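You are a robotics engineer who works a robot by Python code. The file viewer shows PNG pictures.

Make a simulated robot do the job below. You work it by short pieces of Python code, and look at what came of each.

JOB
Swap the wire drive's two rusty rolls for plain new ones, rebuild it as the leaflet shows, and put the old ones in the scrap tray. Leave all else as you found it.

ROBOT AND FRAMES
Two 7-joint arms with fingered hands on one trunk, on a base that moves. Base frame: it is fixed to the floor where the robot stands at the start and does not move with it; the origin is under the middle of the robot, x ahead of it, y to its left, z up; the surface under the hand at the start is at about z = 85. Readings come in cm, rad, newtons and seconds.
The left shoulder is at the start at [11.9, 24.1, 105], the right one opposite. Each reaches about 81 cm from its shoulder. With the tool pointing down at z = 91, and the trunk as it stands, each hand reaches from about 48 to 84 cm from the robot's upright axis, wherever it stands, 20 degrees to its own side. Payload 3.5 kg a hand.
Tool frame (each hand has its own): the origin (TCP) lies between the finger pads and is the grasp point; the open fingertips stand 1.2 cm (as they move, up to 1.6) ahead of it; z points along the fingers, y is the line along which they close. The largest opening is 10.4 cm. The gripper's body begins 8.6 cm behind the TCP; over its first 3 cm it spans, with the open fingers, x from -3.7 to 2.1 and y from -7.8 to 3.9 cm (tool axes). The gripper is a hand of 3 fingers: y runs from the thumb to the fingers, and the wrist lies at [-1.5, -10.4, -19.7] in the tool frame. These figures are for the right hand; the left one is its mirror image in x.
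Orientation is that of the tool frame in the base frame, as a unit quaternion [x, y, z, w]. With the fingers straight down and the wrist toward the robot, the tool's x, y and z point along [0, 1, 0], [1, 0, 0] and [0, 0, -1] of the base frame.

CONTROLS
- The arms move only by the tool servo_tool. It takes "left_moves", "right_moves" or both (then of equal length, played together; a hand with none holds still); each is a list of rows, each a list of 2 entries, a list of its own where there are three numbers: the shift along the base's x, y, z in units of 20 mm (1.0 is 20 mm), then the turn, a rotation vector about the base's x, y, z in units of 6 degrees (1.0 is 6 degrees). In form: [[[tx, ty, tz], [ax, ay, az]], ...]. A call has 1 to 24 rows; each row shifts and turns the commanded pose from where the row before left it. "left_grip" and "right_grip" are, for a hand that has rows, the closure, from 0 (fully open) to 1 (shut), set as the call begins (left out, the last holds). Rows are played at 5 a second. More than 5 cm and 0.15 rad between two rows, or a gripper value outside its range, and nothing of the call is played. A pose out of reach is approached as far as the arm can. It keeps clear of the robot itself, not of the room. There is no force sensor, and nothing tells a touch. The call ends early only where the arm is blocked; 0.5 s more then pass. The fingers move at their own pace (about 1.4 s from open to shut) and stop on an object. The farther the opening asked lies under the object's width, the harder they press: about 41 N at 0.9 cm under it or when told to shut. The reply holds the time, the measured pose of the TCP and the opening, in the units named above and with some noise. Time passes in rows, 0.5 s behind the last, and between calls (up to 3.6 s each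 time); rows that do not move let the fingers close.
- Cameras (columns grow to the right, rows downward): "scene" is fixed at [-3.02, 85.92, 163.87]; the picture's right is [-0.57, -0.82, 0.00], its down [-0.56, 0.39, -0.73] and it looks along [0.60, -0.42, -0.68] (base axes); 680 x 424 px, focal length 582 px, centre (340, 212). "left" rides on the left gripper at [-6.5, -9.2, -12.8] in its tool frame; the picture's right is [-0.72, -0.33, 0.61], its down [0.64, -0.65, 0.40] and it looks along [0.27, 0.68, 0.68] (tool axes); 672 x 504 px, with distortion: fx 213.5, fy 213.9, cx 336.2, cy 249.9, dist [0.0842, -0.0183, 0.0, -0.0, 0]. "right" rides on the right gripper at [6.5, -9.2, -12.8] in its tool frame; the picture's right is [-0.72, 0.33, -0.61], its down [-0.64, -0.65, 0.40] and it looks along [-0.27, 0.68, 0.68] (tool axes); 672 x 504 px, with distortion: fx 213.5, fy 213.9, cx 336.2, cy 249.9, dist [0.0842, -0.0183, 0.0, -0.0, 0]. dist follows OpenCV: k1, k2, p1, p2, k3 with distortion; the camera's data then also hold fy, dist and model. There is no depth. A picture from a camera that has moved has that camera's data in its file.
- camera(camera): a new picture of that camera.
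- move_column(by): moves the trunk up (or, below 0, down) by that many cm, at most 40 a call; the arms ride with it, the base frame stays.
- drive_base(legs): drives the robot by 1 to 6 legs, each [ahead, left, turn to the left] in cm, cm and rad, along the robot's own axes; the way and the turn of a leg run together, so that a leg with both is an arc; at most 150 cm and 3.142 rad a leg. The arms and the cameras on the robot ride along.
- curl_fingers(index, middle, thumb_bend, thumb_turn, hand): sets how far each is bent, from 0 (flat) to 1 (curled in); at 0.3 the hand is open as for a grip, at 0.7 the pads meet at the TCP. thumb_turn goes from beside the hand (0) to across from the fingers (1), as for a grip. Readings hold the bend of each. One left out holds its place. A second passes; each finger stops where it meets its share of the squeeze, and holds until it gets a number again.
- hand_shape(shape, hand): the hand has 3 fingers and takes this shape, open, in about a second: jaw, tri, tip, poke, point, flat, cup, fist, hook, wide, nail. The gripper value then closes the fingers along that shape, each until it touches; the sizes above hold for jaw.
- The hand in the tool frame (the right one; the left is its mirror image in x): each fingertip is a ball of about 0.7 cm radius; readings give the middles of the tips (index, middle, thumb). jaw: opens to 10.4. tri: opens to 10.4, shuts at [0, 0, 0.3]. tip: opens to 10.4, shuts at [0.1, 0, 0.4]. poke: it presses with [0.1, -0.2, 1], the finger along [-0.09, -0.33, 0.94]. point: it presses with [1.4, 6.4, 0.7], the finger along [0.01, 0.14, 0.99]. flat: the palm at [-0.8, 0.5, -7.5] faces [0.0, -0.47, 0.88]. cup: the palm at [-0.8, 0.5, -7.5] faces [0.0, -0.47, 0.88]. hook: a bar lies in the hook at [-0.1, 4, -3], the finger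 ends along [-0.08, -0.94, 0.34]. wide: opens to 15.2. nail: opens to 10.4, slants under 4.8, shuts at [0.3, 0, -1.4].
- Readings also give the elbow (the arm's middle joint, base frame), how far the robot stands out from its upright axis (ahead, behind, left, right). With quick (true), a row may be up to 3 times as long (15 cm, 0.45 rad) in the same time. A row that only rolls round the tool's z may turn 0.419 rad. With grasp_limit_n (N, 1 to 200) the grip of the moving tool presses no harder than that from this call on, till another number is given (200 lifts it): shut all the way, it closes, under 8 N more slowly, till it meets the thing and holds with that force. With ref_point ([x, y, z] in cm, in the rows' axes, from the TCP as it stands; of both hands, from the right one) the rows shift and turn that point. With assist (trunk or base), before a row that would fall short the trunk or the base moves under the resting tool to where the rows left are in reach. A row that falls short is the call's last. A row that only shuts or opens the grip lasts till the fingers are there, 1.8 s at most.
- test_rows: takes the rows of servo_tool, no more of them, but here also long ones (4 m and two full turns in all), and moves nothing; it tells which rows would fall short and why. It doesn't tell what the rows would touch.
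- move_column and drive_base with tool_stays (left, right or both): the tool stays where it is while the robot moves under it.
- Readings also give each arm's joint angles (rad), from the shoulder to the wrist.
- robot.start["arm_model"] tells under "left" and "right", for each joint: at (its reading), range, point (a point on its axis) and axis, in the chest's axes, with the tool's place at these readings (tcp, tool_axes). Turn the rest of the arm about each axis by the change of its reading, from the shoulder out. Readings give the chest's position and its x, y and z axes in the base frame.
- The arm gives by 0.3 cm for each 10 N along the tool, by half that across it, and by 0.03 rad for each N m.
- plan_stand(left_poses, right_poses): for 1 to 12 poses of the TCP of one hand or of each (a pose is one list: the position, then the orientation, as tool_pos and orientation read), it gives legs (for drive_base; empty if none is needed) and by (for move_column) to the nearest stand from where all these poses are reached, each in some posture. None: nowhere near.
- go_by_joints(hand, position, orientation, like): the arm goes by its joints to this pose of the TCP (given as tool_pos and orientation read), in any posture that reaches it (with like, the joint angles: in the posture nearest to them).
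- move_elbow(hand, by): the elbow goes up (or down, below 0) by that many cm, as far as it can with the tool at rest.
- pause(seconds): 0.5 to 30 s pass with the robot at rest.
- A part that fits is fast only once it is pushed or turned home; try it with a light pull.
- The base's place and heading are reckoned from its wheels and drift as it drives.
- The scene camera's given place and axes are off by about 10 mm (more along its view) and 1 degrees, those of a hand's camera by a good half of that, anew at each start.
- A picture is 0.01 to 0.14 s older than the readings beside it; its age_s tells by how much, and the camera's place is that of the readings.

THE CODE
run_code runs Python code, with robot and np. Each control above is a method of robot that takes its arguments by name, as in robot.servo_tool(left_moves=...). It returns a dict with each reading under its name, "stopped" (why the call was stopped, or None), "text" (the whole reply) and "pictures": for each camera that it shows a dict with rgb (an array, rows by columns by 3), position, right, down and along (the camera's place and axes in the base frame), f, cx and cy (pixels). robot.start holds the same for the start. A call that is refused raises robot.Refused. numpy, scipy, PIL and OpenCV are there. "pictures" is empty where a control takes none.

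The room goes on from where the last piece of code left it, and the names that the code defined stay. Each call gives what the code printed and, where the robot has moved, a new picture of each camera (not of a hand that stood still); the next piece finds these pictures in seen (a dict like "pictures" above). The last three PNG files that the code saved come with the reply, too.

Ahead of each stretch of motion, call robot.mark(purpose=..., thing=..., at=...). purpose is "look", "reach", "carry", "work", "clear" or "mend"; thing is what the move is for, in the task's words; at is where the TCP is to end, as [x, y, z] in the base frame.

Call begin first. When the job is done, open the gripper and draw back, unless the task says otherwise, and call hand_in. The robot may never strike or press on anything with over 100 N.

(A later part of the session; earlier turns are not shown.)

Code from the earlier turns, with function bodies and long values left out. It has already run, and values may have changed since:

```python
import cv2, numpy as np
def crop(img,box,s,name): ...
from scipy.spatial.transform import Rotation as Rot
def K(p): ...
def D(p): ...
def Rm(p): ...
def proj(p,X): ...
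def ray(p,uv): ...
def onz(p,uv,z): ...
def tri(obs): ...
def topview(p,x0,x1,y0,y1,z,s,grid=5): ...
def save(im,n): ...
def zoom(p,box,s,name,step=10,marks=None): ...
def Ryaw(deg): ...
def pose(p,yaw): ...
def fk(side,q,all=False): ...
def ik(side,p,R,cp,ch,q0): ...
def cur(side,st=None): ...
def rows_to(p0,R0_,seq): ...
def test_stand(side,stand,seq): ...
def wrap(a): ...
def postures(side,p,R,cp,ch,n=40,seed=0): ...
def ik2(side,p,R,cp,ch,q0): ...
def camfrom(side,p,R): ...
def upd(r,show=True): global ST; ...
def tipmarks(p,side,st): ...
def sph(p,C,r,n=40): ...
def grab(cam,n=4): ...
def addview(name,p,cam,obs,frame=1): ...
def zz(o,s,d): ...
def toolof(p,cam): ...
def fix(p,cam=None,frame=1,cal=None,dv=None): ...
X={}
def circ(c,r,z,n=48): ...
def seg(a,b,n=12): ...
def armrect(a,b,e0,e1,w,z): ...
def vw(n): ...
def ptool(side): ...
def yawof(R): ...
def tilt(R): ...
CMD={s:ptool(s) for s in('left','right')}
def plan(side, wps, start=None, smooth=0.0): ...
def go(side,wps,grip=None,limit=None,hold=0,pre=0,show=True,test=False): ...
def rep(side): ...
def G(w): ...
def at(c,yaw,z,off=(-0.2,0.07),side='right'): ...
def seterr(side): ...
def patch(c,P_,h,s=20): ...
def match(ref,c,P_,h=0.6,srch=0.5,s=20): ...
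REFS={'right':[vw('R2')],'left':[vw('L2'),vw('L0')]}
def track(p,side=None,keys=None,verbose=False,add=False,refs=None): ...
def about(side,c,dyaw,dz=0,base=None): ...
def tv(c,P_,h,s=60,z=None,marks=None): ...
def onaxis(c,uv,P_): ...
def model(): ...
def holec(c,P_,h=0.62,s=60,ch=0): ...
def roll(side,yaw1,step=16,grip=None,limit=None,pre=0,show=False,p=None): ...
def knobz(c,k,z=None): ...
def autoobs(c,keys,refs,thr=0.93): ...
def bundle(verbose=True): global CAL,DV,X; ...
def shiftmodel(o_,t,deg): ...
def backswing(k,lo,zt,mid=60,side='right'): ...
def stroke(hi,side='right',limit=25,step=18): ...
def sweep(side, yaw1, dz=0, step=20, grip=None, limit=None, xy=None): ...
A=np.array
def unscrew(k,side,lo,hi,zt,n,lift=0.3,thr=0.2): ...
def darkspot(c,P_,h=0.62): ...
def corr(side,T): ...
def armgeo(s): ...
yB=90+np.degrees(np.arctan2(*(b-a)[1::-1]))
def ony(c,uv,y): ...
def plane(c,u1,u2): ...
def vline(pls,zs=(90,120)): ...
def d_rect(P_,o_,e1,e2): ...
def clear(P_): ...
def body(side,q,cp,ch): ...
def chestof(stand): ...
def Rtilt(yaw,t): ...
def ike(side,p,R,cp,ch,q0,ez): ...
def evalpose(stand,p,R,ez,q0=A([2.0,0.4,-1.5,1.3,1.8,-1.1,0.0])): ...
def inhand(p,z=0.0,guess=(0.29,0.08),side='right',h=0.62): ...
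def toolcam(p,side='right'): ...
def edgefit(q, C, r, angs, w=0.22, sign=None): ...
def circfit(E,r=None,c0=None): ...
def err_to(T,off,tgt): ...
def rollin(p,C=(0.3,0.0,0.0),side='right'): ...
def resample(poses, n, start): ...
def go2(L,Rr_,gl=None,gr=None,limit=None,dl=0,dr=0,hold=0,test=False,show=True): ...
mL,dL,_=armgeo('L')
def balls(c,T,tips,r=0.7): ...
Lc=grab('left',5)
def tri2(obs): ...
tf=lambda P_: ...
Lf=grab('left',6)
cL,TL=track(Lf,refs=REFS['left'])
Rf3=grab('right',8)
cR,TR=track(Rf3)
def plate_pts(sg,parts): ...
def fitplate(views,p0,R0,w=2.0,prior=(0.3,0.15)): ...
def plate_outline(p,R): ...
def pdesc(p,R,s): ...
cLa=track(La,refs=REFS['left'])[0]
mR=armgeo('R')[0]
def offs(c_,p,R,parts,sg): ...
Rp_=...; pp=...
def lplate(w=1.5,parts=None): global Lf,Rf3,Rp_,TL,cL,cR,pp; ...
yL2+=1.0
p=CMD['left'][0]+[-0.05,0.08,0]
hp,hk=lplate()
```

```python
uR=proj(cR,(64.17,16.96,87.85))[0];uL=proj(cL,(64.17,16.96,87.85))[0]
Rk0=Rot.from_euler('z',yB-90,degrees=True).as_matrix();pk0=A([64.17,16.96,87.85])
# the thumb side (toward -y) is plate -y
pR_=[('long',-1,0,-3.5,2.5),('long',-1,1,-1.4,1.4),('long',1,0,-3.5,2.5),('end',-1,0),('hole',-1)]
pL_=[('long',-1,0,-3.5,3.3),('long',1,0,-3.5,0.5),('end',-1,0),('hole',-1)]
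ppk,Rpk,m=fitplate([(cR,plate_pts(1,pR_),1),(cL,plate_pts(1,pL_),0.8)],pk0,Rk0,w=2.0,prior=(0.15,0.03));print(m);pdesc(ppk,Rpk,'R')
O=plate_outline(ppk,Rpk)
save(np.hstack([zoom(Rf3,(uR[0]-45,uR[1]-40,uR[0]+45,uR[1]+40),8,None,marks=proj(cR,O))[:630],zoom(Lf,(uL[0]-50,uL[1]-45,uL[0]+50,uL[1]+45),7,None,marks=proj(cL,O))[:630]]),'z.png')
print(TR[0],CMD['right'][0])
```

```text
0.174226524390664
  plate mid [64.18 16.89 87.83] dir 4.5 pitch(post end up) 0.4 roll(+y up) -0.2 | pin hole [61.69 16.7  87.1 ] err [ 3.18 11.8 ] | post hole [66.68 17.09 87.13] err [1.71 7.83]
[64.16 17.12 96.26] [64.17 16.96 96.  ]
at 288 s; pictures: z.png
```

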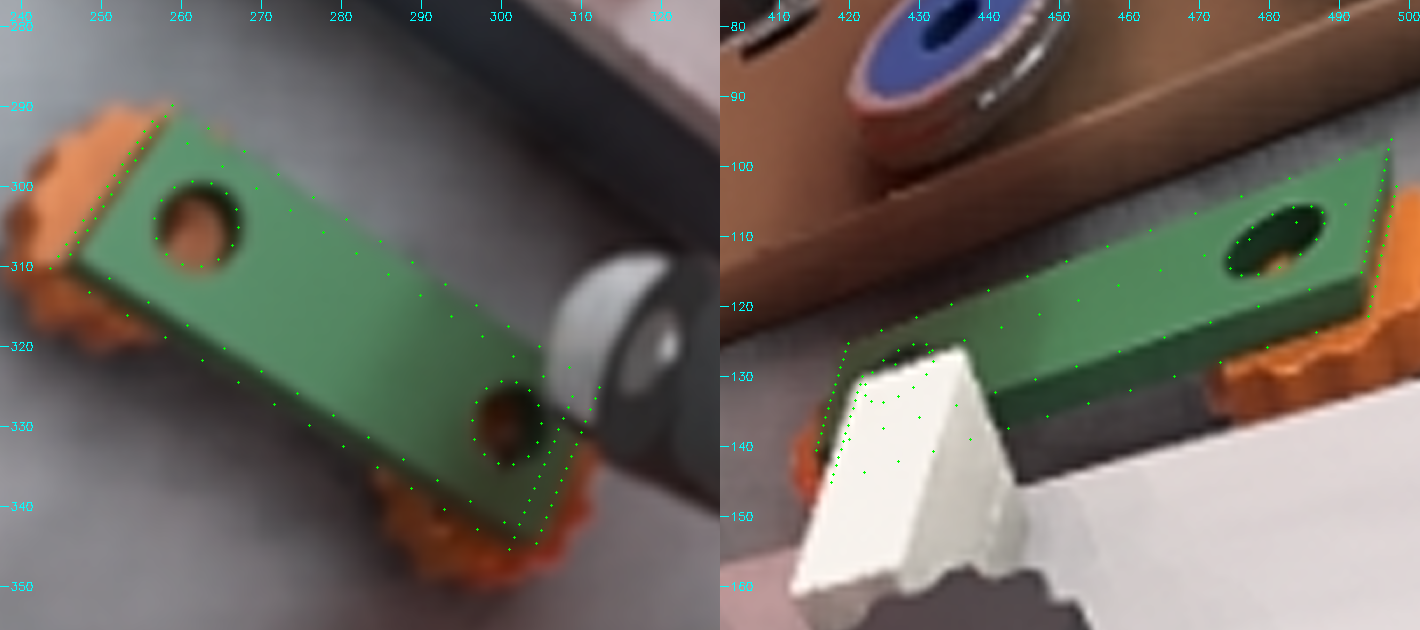

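```python
p=CMD['left'][0].copy()
robot.mark(purpose='clear',thing='left green arm',at=[60,43,101])
go('left',[(p+[0,0.03,0.8],yL2,0.8),(p+[-0.1,0.05,4.0],yL2,1.1)],grip=G(3.4),pre=1,show=False)
Lg=grab('left',4);cL,TL=track(Lg,refs=REFS['left'])
save(np.hstack([tv(cLa,np.r_[mL-[0.8,1],92.55],3,s=80),tv(cL,np.r_[mL-[0.8,1],92.55],3,s=80)]),'z.png')
yB2=94.5;tgt=A([64.18,16.89,87.78]);robot.mark(purpose='reach',thing='right green arm',at=tgt.tolist())
pr=tgt-A([0,0.1,0.12])
go2([(p+[-0.6,0.5,5.8],yL2,1.8),((60,43,101),-36,2.5)],[(pr+[0,0,3.2],yB2,2),(pr+[0,0,1.5],yB2,0.9)],hold=1)
Rr=grab('right',5);c,T=track(Rr);Lg=grab('left',5);cL,TL=track(Lg,refs=REFS['left']+REFS['right'])
zoom(Rr,(260,230,390,350),7,'z2.png',marks=proj(c,plate_outline(ppk,Rpk)));
```

```text
track n=18 med 0.08 px | true tool [65.95 37.61 96.65] yaw -37.01 [ 0.01 -0.01] dv [0.1  0.16 0.04]
left t 292.0 cmd [ 60.  43. 101.] -36.0 | pic [ 59.9   42.87 100.84] -36.43 [0.25 0.06] | read [ 59.88  43.05 100.79] -36.41 [0.26 0.26] w 3.47
   tips [[-0.82, 2.37, 0.47], [0.9, 2.36, 0.34], [0.02, -2.49, 0.32]] q [-0.361, 2.201, 1.101, 2.213, 1.801, -0.981, 0.621] chest [23.21, 27.96, 105.5]
right t 292.0 cmd [64.18 16.79 89.16] 94.5 | pic [64.25 16.84 89.31] 94.11 [0.06 0.14] | read [64.09 16.89 89.26] 94.13 [-0.    0.11] w 3.31
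   tips [[0.88, 2.35, 0.42], [-0.89, 2.44, 0.34], [0.04, -2.36, 0.33]] q [2.084, 0.749, -1.752, 1.745, 2.187, -1.033, -0.813] chest [23.21, 27.96, 105.5]
  track n=5 med 0.23 px | true tool [64.16 16.82 89.32] yaw 94.06 [0.04 0.04] dv [-0.08 -0.02  0.  ]
  track n=17 med 0.24 px | true tool [ 60.01  43.1  100.77] yaw -36.52 [0.36 0.1 ] dv [ 0.11  0.23 -0.07]
at 292 s; pictures: scene, right, left, z.png, z2.png
```

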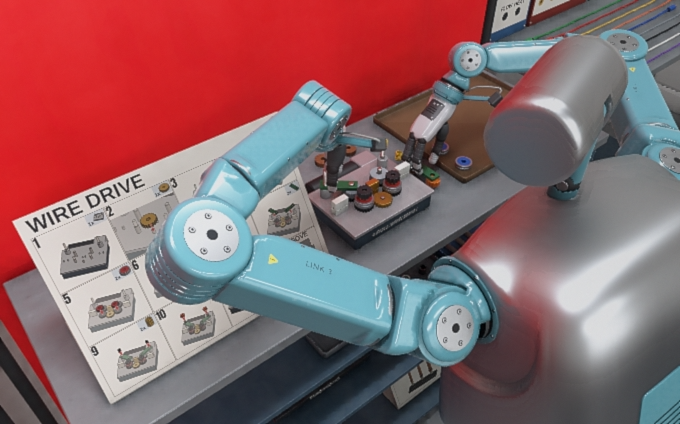

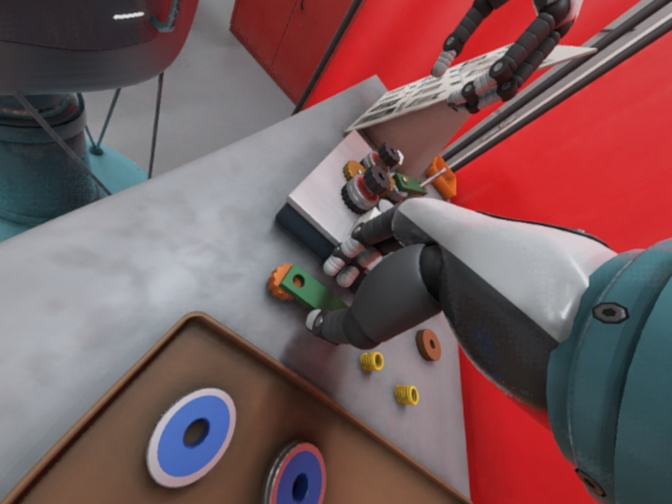

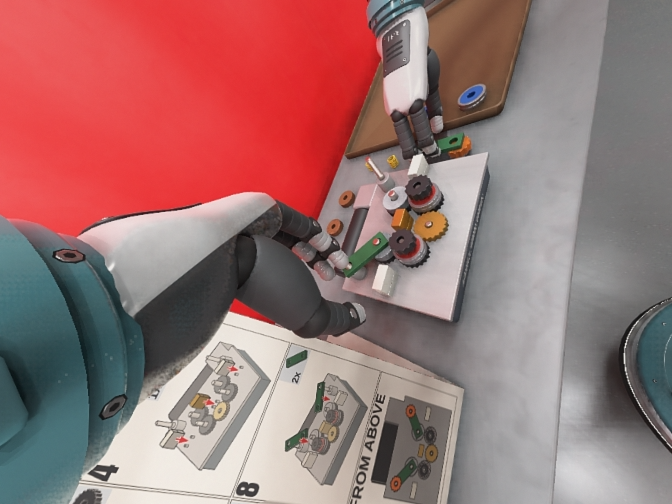

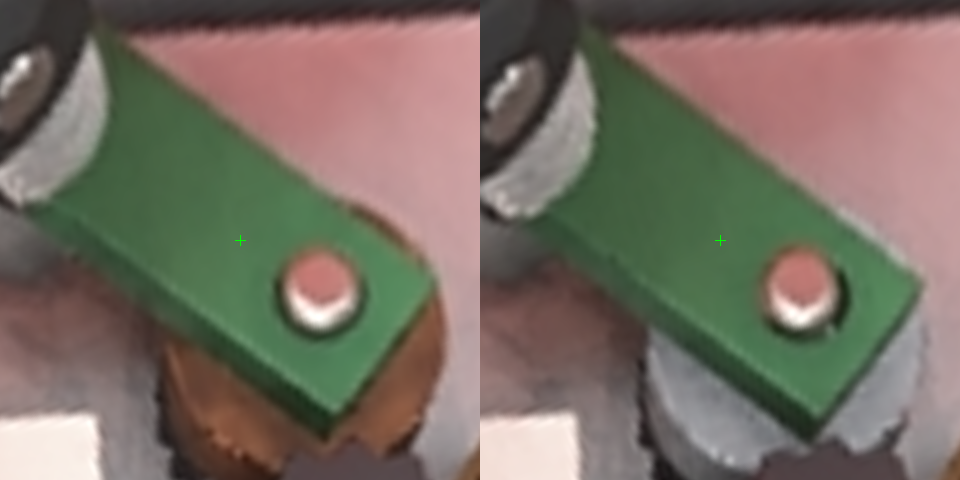

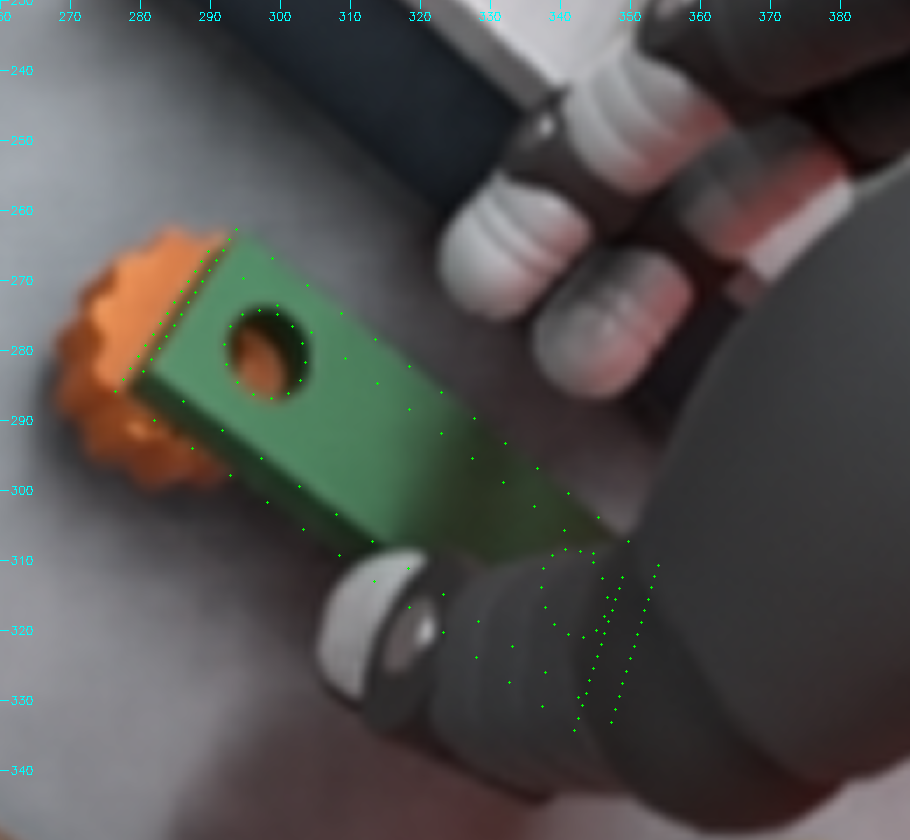

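```python
p=A([64.2,16.86,87.65])
go('right',[(p,yB2+0.3,0.55)],show=False)
Rr0=grab('right',4);c,T=track(Rr0)
go('right',[],grip=1.0,limit=9,hold=2)
Rr1=grab('right',4);c1,T1=track(Rr1)
robot.mark(purpose='carry',thing='right green arm back onto its pins',at=np.r_[mR,92.55].tolist())
go('right',[(p+[0,-0.1,1.2],yB2+0.3,0.6)],show=True)
Rr2=grab('right',4);c2,T2=track(Rr2)
save(np.hstack([zoom(x,(280,245,360,335),6,None) for x in(Rr0,Rr1,Rr2)]),'z.png')
```

```text
track n=3 med 0.59 px | true tool [64.24 16.83 87.87] yaw 94.70 [0.21 0.29] dv [-0.01  0.04  0.01]
right t 294.5 cmd [64.2  16.86 87.65] 94.8 | pic [64.13 16.86 87.64] 94.71 [0.1  0.15] | read [64.1  16.99 87.81] 94.59 [-0.11 -0.  ] w 1.93
   tips [[0.77, 1.64, 0.3], [-0.74, 1.57, 0.38], [0.04, -1.64, 0.31]] q [2.051, 0.749, -1.756, 1.745, 2.169, -1.018, -0.833] chest [23.19, 27.97, 105.5]
  track n=5 med 0.43 px | true tool [64.17 16.92 87.72] yaw 94.76 [0.07 0.17] dv [0.04 0.06 0.08]
right t 295.4 cmd [64.2  16.76 88.85] 94.8 | pic [64.27 16.65 88.78] 94.61 [-0.08  0.08] | read [64.23 16.81 88.75] 94.59 [-0.11 -0.  ] w 1.89
   tips [[0.78, 1.69, 0.31], [-0.97, 1.68, 0.35], [0.12, -1.63, 0.28]] q [2.065, 0.749, -1.74, 1.737, 2.18, -1.042, -0.827] chest [23.19, 27.97, 105.5]
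  track n=6 med 0.45 px | true tool [64.27 16.66 88.9 ] yaw 94.68 [-0.13  0.07] dv [0.   0.01 0.12]
at 295 s; pictures: scene, right, z.png
```

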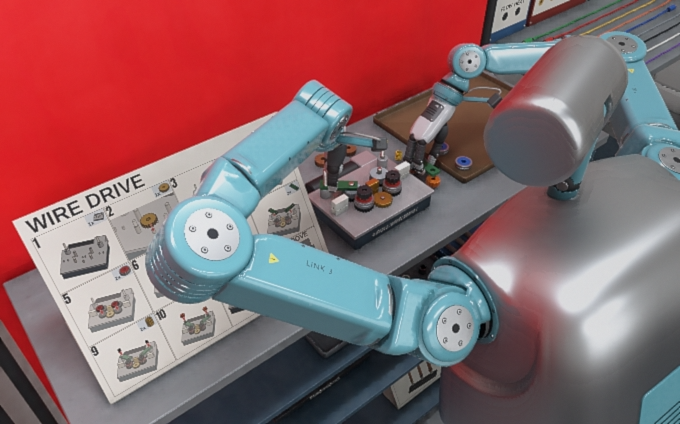

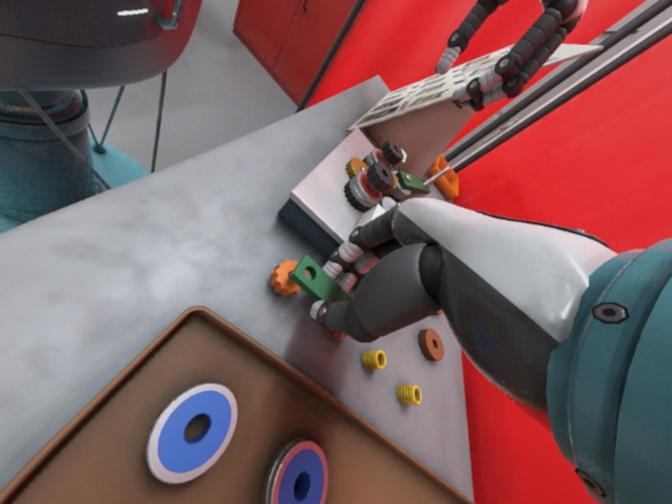

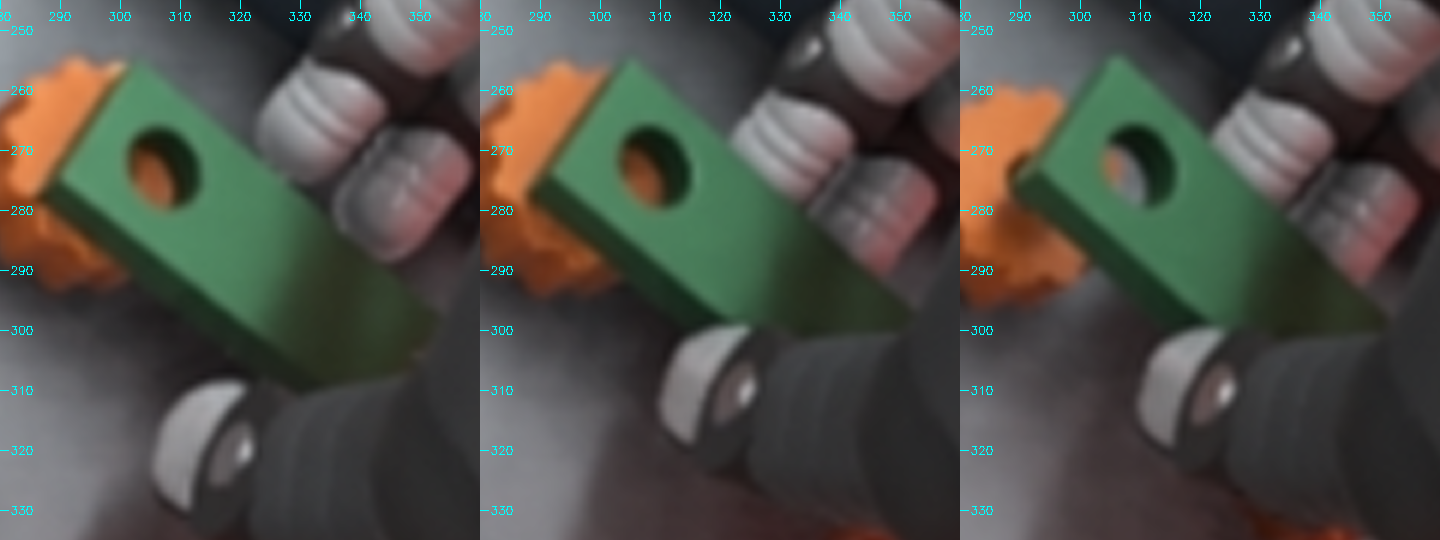

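```python
yR2=armgeo('R')[1]+90+0.2;p=CMD['right'][0].copy();pRh=np.r_[mR+[0.0,0.05],98.2]
go('right',[((64.25,16.7,95.5),93,2.4),((64.8,19,99),82,2.5),((66.3,25,99.2),54,2.5),(pRh,yR2,1.2)],hold=1)
INR=(T1[1].T@(ppk-T1[0]),T1[1].T@Rpk);INR=(A([INR[0][0],0.05,-0.1]),INR[1]);print(INR[0])
prR=[('long',-1,0,-3.55,-0.9),('long',-1,1,-3.55,-1.0),('long',1,0,-3.55,1.5),('end',-1,1),('hole',-1)]
prL=[('end',-1,0),('end',-1,1),('long',-1,0,-3.5,-1.0),('long',-1,1,-3.5,-1.0),('long',1,0,-3.55,-1.8),('hole',-1)]
def rplate(w=1.8,pr_=None,pl_=None,wl=0.7):
    global Lf,Rf3,cL,TR,cR,pp,Rp_
    Lf=grab('left',8);cL,TL=track(Lf,refs=REFS['left']+REFS['right']);Rf3=grab('right',6);cR,TR=track(Rf3)
    p0_,R0_=TR[0]+TR[1]@INR[0],TR[1]@INR[1];pdesc(p0_,R0_,'R')
    pp,Rp_,m=fitplate([(cR,plate_pts(1,pr_ or prR),1),(cL,plate_pts(1,pl_ or prL),wl)],p0_,R0_,w=w,prior=(0.1,0.08));print(m);r=pdesc(pp,Rp_,'R')
    O=plate_outline(pp,Rp_);u,v=proj(cL,TR[0])[0]
    save(np.hstack([zoom(Rf3,(280,245,360,325),8,None,marks=proj(cR,O)),zoom(Lf,(u-32,v-28,u+32,v+36),10,None,marks=proj(cL,O[::2]))[:640]]),'z2.png');return r
hp,hk=rplate()
```

```text
right t 298.2 cmd [66.63 26.76 98.2 ] 44.7 | pic [66.76 26.7  98.11] 44.92 [0.03 0.28] | read [66.84 26.66 98.11] 44.82 [0.09 0.21] w 1.86
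   tips [[0.83, 1.71, 0.38], [-0.83, 1.54, 0.44], [0.06, -1.63, 0.28]] q [2.564, 0.415, -2.018, 1.81, 1.848, -0.752, 0.559] chest [23.22, 27.95, 105.47]
[-0.01  0.05 -0.1 ]
  track n=15 med 0.25 px | true tool [ 59.99  43.07 100.78] yaw -35.96 [0.33 0.07] dv [ 0.12  0.17 -0.02]
  track n=17 med 0.27 px | true tool [66.78 26.65 98.12] yaw 44.82 [0.05 0.32] dv [ 0.02 -0.06  0.01]
  plate mid [66.82 26.67 98.22] dir -45.4 pitch(post end up) 0.1 roll(+y up) -0.1 | pin hole [65.07 28.45 97.49] err [-0.2   0.04] | post hole [68.58 24.89 97.5 ] err [-0.2   0.03]
0.19729146258024302
  plate mid [66.86 26.65 98.25] dir -46.4 pitch(post end up) 0.8 roll(+y up) -1.5 | pin hole [65.13 28.44 97.5 ] err [-0.26  0.05] | post hole [68.58 24.82 97.56] err [-0.19  0.1 ]
at 298 s; pictures: scene, right, z2.png
```

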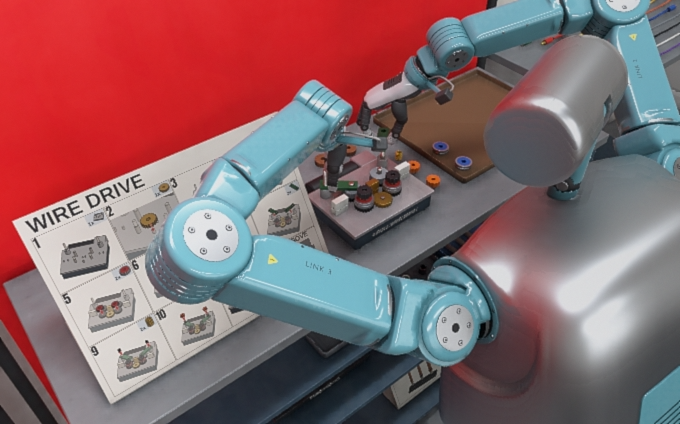

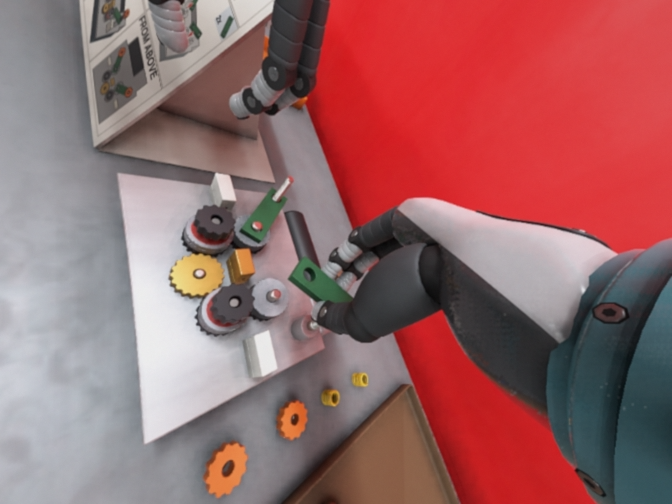

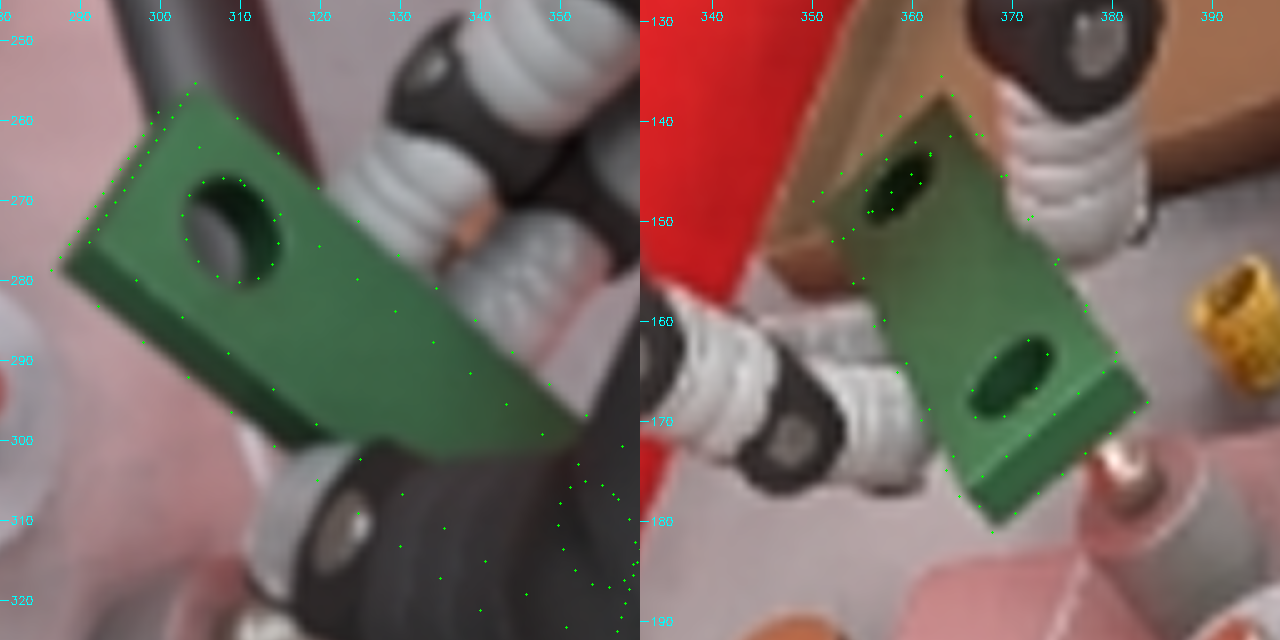

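```python
prL=[('end',-1,0),('end',-1,1),('long',-1,0,-3.5,-1.0),('long',-1,0,1.8,3.5),('long',1,0,-3.55,-1.8),('long',1,0,0.8,3.0),('hole',-1),('hole',1)]
hp,hk=rplate(wl=1.0)
INR=(TR[1].T@(pp-TR[0]),TR[1].T@Rp_)
e=((X['pR']-hp)*0.4+(X['kR']-hk)*0.6)[:2];dy=armgeo('R')[1]-np.degrees(np.arctan2(Rp_[1,0],Rp_[0,0]));print(e,dy)
yR2+=float(np.clip(dy,-1,1))*0.7
p=CMD['right'][0]+np.r_[e*0.9,0];p[2]=97.1
go('right',[(p,yR2,0.6)],hold=1)
hp,hk=rplate(wl=1.0)
```

```text
track n=15 med 0.25 px | true tool [ 59.99  43.07 100.78] yaw -35.96 [0.33 0.07] dv [ 0.12  0.17 -0.02]
  track n=17 med 0.27 px | true tool [66.78 26.64 98.12] yaw 44.82 [0.05 0.32] dv [ 0.02 -0.06  0.01]
  plate mid [66.82 26.67 98.22] dir -45.5 pitch(post end up) 0.1 roll(+y up) -0.1 | pin hole [65.07 28.45 97.49] err [-0.2   0.04] | post hole [68.58 24.89 97.5 ] err [-0.2   0.03]
0.2030913143882567
  plate mid [66.88 26.67 98.19] dir -45.9 pitch(post end up) -0.4 roll(+y up) -1.0 | pin hole [65.13 28.46 97.49] err [-0.26  0.03] | post hole [68.61 24.87 97.45] err [-0.22  0.05]
[-0.24  0.04] 0.42343971758079135
right t 299.1 cmd [66.41 26.8  97.1 ] 45.0 | pic [66.58 26.78 97.07] 44.89 [0.09 0.13] | read [66.57 26.84 97.2 ] 44.97 [-0.02  0.26] w 1.88
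   tips [[0.83, 1.71, 0.38], [-0.92, 1.58, 0.38], [-0.01, -1.72, 0.27]] q [2.557, 0.41, -2.032, 1.831, 1.817, -0.73, 0.59] chest [23.2, 27.97, 105.48]
  track n=14 med 0.22 px | true tool [ 59.97  43.1  100.8 ] yaw -35.88 [0.19 0.07] dv [ 0.13  0.18 -0.01]
  track n=16 med 0.38 px | true tool [66.59 26.82 97.16] yaw 44.84 [-0.03  0.22] dv [0.   0.03 0.08]
  plate mid [66.68 26.84 97.23] dir -45.9 pitch(post end up) -0.4 roll(+y up) -1.1 | pin hole [64.93 28.63 96.53] err [-0.06 -0.14] | post hole [68.41 25.04 96.5 ] err [-0.03 -0.12]
0.1966805083694995
  plate mid [66.68 26.83 97.24] dir -45.9 pitch(post end up) -0.2 roll(+y up) -2.1 | pin hole [64.92 28.61 96.53] err [-0.05 -0.12] | post hole [68.4  25.02 96.51] err [-0.02 -0.1 ]
at 299 s; pictures: scene, right, z2.png
```

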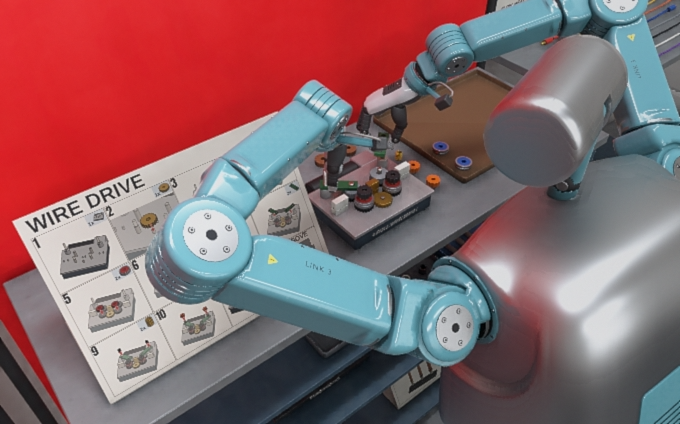

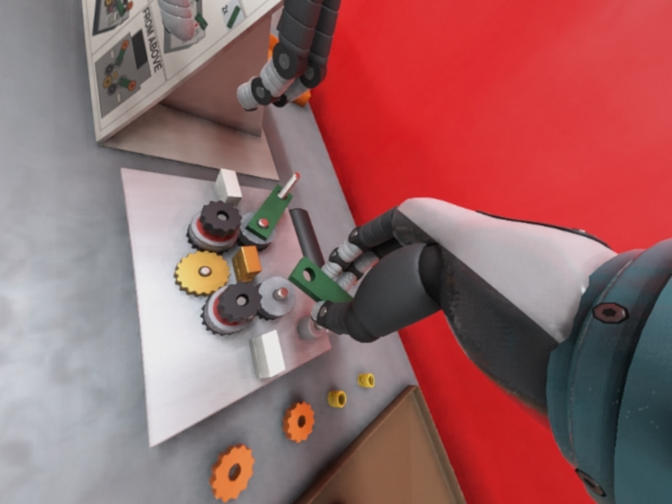

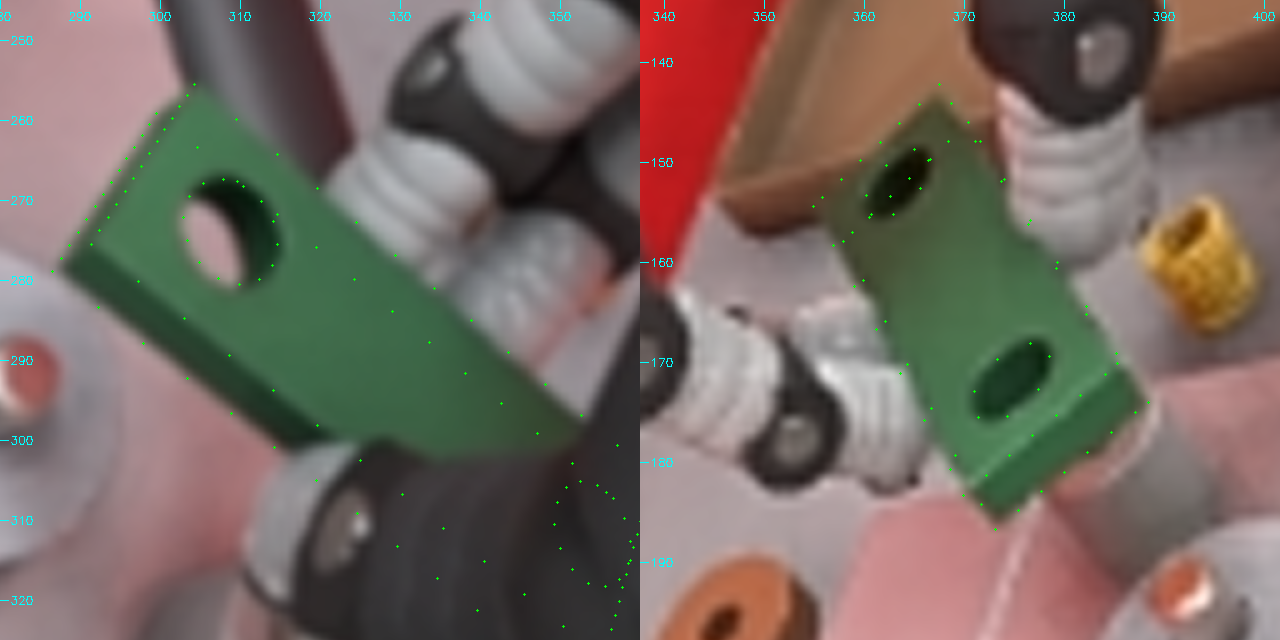

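```python
INR=(TR[1].T@(pp-TR[0]),TR[1].T@Rp_)
p=CMD['right'][0]+[-0.03,-0.09,0]
go('right',[(np.r_[p[:2],96.85],yR2,0.3),(np.r_[p[:2],95.85],yR2,0.25)],hold=0,show=False)
hp,hk=rplate(wl=1.0,pl_=prL[:-1])
if abs(np.degrees(Rp_[2,0]))<3 and pp[2]<96.2:
    p=CMD['right'][0]+np.r_[(X['pR'][:2]-hp[:2])*0.6,0]
    go('right',[(np.r_[p[:2],93.7],yR2,0.5)],hold=0)
    hp,hk=rplate(wl=1.0,pl_=prL[:-1])
```

```text
track n=14 med 0.20 px | true tool [ 59.97  43.09 100.8 ] yaw -35.88 [0.19 0.07] dv [ 0.13  0.18 -0.01]
  track n=16 med 0.40 px | true tool [66.45 26.68 96.09] yaw 44.87 [-0.08  0.21] dv [ 0.05 -0.09  0.06]
  plate mid [66.55 26.69 96.18] dir -45.9 pitch(post end up) -0.3 roll(+y up) -2.1 | pin hole [64.79 28.47 95.47] err [0.08 0.02] | post hole [68.27 24.88 95.45] err [0.11 0.04]
0.31512409620223464
  plate mid [66.51 26.73 96.29] dir -50.0 pitch(post end up) 3.5 roll(+y up) -4.0 | pin hole [64.9  28.58 95.42] err [-0.03 -0.09] | post hole [68.11 24.76 95.72] err [0.27 0.16]
at 301 s; pictures: scene, right, z2.png
```

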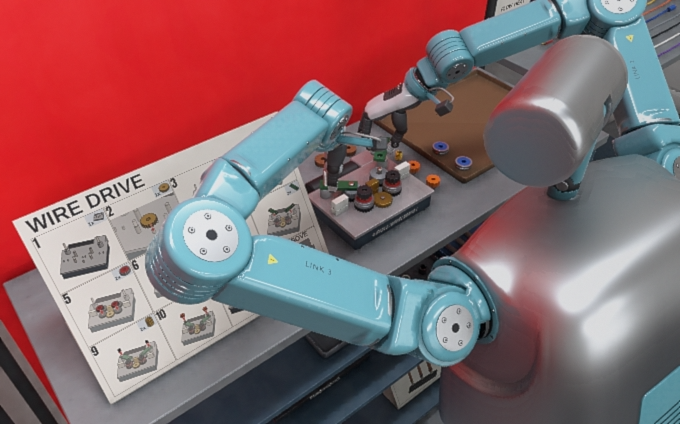

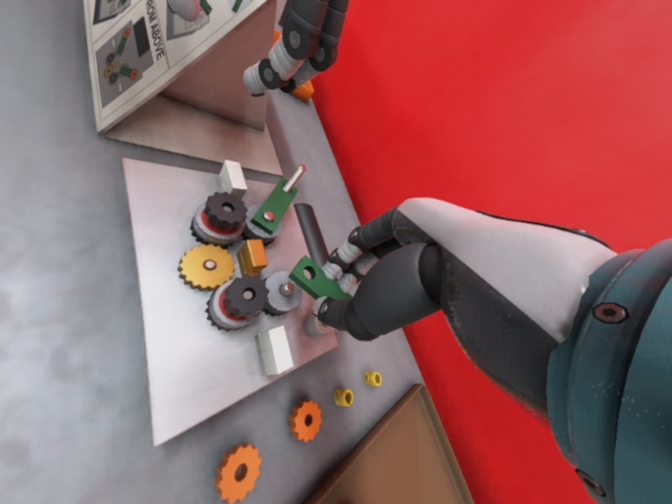

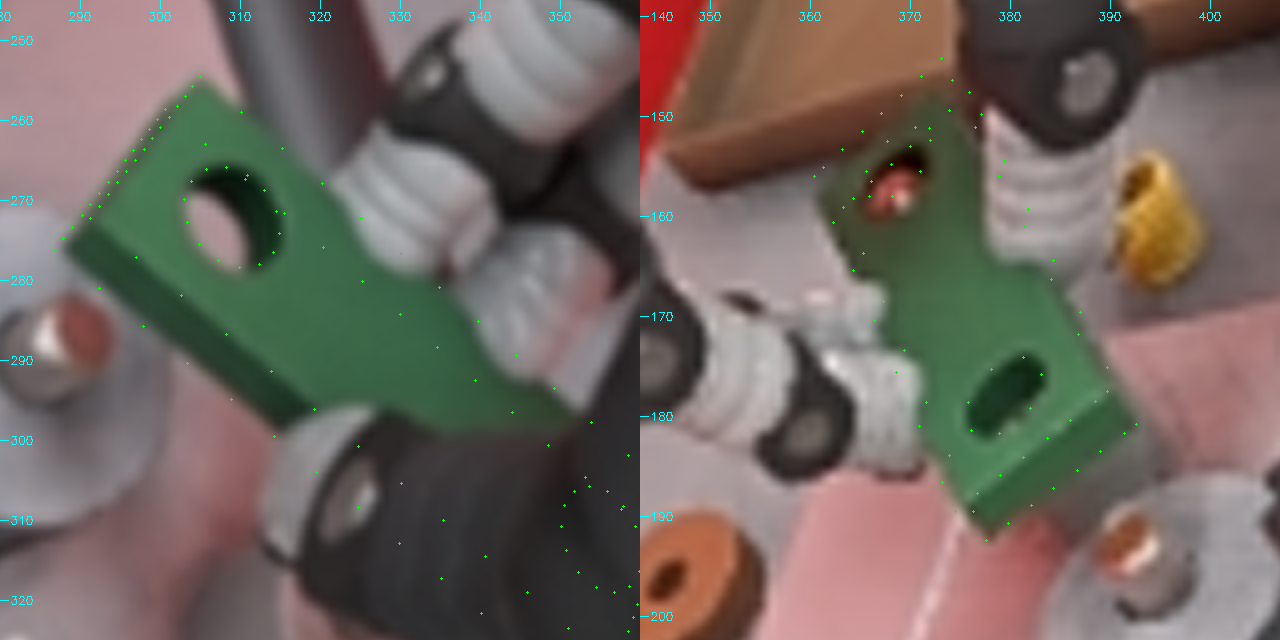

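```python
Ph,e_=tri2([(cR,(309.3,272.3)),(cL,(379.6,177.9))]);print('pin hole top',Ph,e_)
v=ray(cL,(368.6,156.3));ts=np.arange(25,40,0.01);Ps=cL['position']+ts[:,None]*v/np.linalg.norm(v);d=np.linalg.norm(Ps-Ph,axis=1);i=np.where((d[:-1]<5)&(d[1:]>=5))[0];print('post hole top',Ps[i], X['kR'])
print('post tip predicted in left',proj(cL,np.r_[X['kR'][:2],96.05]))
for n,a,b in[('top corner finger side',(305.2,254.3),(375.6,188.0)),('top corner thumb side',(291.5,272.3),(390.0,176.0)),('bottom corner thumb side',(287.5,275.3),(392.5,180.7))]:
    print(n,*tri2([(cR,a),(cL,b)]))
pp,Rp_,m=fitplate([(cR,plate_pts(1,[('long',-1,0,-3.55,-0.9),('long',-1,1,-3.55,-1.0),('long',1,0,-3.55,-1.8),('end',-1,1),('hole',-1)]),1),(cL,plate_pts(1,[('end',-1,0),('end',-1,1),('long',-1,0,-3.5,-1.0),('long',1,0,-3.55,-1.8),('long',1,0,1.5,3.0),('hole',-1),('hole',1)]),1)],pp+[0.05,0.03,-0.05],Rot.from_euler('z',2,degrees=True).as_matrix()@Rp_,w=1.5,prior=(0.1,0.08));print(m);hp,hk=pdesc(pp,Rp_,'R')
O=plate_outline(pp,Rp_);u,v=proj(cL,TR[0])[0]
save(np.hstack([zoom(Rf3,(280,245,360,325),8,None,marks=proj(cR,O)),zoom(Lf,(u-22,v-24,u+24,v+22),14,None,marks=proj(cL,O))[:640]]),'z2.png');rep('right')
```

```text
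pin hole top [64.91 28.62 96.12] [[-0.3, 0.1], [-0.2, -0.0]]
post hole top [[68.23 24.89 96.23]] [68.38 24.92 96.49]
post tip predicted in left [[368.32 157.6 ]]
top corner finger side [64.88 30.09 96.17] [[-0.7, 0.3], [-0.5, -0.1]]
top corner thumb side [63.28 28.7  96.31] [[-0.2, 0.1], [-0.1, -0.0]]
bottom corner thumb side [63.37 28.74 95.49] [[-0.4, 0.2], [-0.3, -0.0]]
0.2642194670902752
  plate mid [66.59 26.77 96.17] dir -48.7 pitch(post end up) 1.3 roll(+y up) -3.2 | pin hole [64.92 28.61 95.39] err [-0.05 -0.12] | post hole [68.22 24.85 95.51] err [0.16 0.07]
right t 300.6 cmd [66.38 26.71 95.85] 45.0 | pic [66.4  26.77 96.03] 44.91 [-0.05  0.24] | read [66.45 26.81 96.1 ] 44.97 [-0.02  0.26] w 1.8
   tips [[0.93, 1.5, 0.34], [-0.92, 1.39, 0.32], [0.06, -1.34, 0.14]] q [2.545, 0.414, -2.047, 1.852, 1.778, -0.707, 0.62] chest [23.2, 27.97, 105.48]
at 301 s; pictures: z2.png
```

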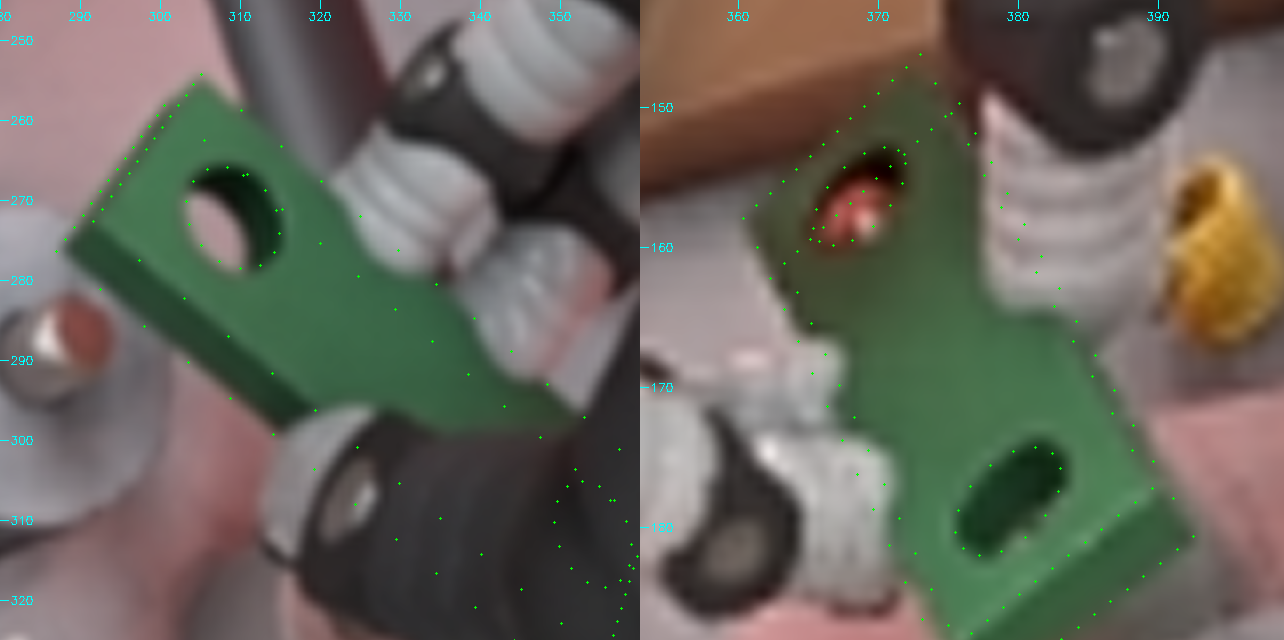

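```python
INR=(TR[1].T@(pp-TR[0]),TR[1].T@Rp_)
yR2+=2.4;p=CMD['right'][0]+[0.06,-0.04,0]
go('right',[(np.r_[p[:2],95.6],yR2,0.3),(np.r_[p[:2],93.65],yR2,0.45)],hold=0)
prR2=[('long',-1,0,-3.55,-0.9),('long',-1,1,-3.55,-1.0),('long',1,0,-3.55,-1.8),('end',-1,1),('hole',-1)]
prL2=[('end',-1,0),('end',-1,1),('long',-1,0,-3.5,-1.0),('long',1,0,-3.55,-1.8),('long',1,0,1.5,3.0),('hole',-1)]
hp,hk=rplate(wl=1.0,pr_=prR2,pl_=prL2,w=1.5)
```

```text
right t 302.3 cmd [66.44 26.67 93.65] 47.4 | pic [66.48 26.54 93.65] 47.24 [-0.02  0.21] | read [66.53 26.82 93.73] 47.44 [0.08 0.21] w 1.74
   tips [[0.84, 1.42, 0.34], [-0.96, 1.31, 0.25], [0.06, -1.34, 0.14]] q [2.494, 0.414, -2.079, 1.864, 1.728, -0.651, 0.602] chest [23.14, 27.99, 105.62]
  track n=14 med 0.17 px | true tool [ 59.96  43.08 100.77] yaw -35.87 [0.19 0.09] dv [ 0.13  0.17 -0.02]
  track n=16 med 0.47 px | true tool [66.52 26.58 93.7 ] yaw 47.31 [-0.13  0.16] dv [0.04 0.03 0.05]
  plate mid [66.65 26.67 93.77] dir -46.2 pitch(post end up) 1.3 roll(+y up) -3.3 | pin hole [64.9  28.44 92.99] err [-0.03  0.06] | post hole [68.36 24.83 93.11] err [0.02 0.09]
0.1966240066311685
  plate mid [66.65 26.68 93.79] dir -46.8 pitch(post end up) 2.0 roll(+y up) -3.3 | pin hole [64.92 28.45 92.99] err [-0.05  0.04] | post hole [68.35 24.81 93.16] err [0.04 0.11]
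at 302 s; pictures: scene, right, z2.png
```

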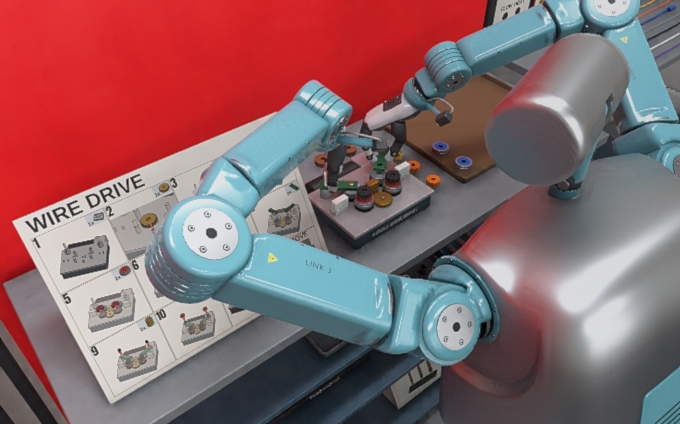

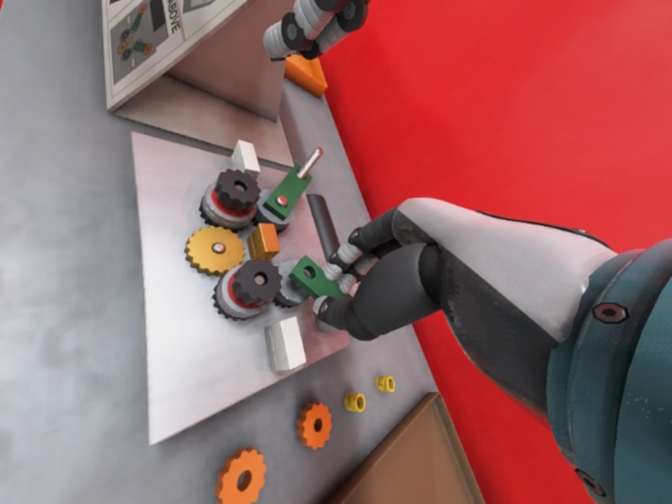

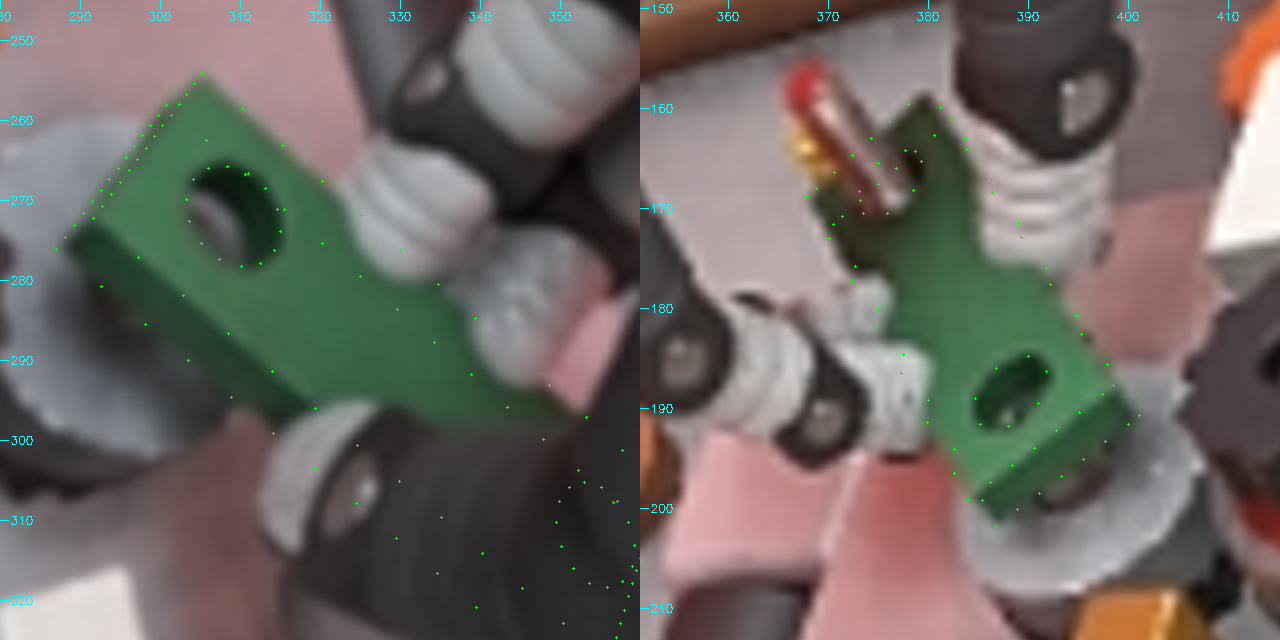

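```python
INR=(TR[1].T@(pp-TR[0]),TR[1].T@Rp_)
yR2+=0.5;p=CMD['right'][0]+[-0.02,0.05,0]
go('right',[(np.r_[p[:2],92.85],yR2,0.22)],hold=0,show=False)
hp,hk=rplate(wl=1.0,pr_=prR2,pl_=prL2,w=1.5)
if pp[2]<93.15 and abs(np.degrees(Rp_[2,0]))<4:
    go('right',[(np.r_[p[:2],92.3],yR2,0.28)],hold=0)
    hp,hk=rplate(wl=1.0,pr_=prR2[:-1],pl_=prL2[:-1],w=1.5)
```

```text
track n=15 med 0.20 px | true tool [ 59.97  43.09 100.8 ] yaw -35.90 [0.2 0.1] dv [ 0.13  0.17 -0.01]
  track n=15 med 0.56 px | true tool [66.43 26.62 93.07] yaw 47.77 [-0.08  0.12] dv [-0.05 -0.03 -0.02]
  plate mid [66.55 26.72 93.17] dir -46.3 pitch(post end up) 2.1 roll(+y up) -3.3 | pin hole [64.82 28.48 92.36] err [0.05 0.02] | post hole [68.27 24.86 92.54] err [0.11 0.06]
0.16973436211464513
  plate mid [66.53 26.73 93.19] dir -46.1 pitch(post end up) 3.8 roll(+y up) -2.6 | pin hole [64.81 28.47 92.3 ] err [0.05 0.02] | post hole [68.27 24.88 92.64] err [0.11 0.04]
at 303 s; pictures: scene, right, z2.png
```

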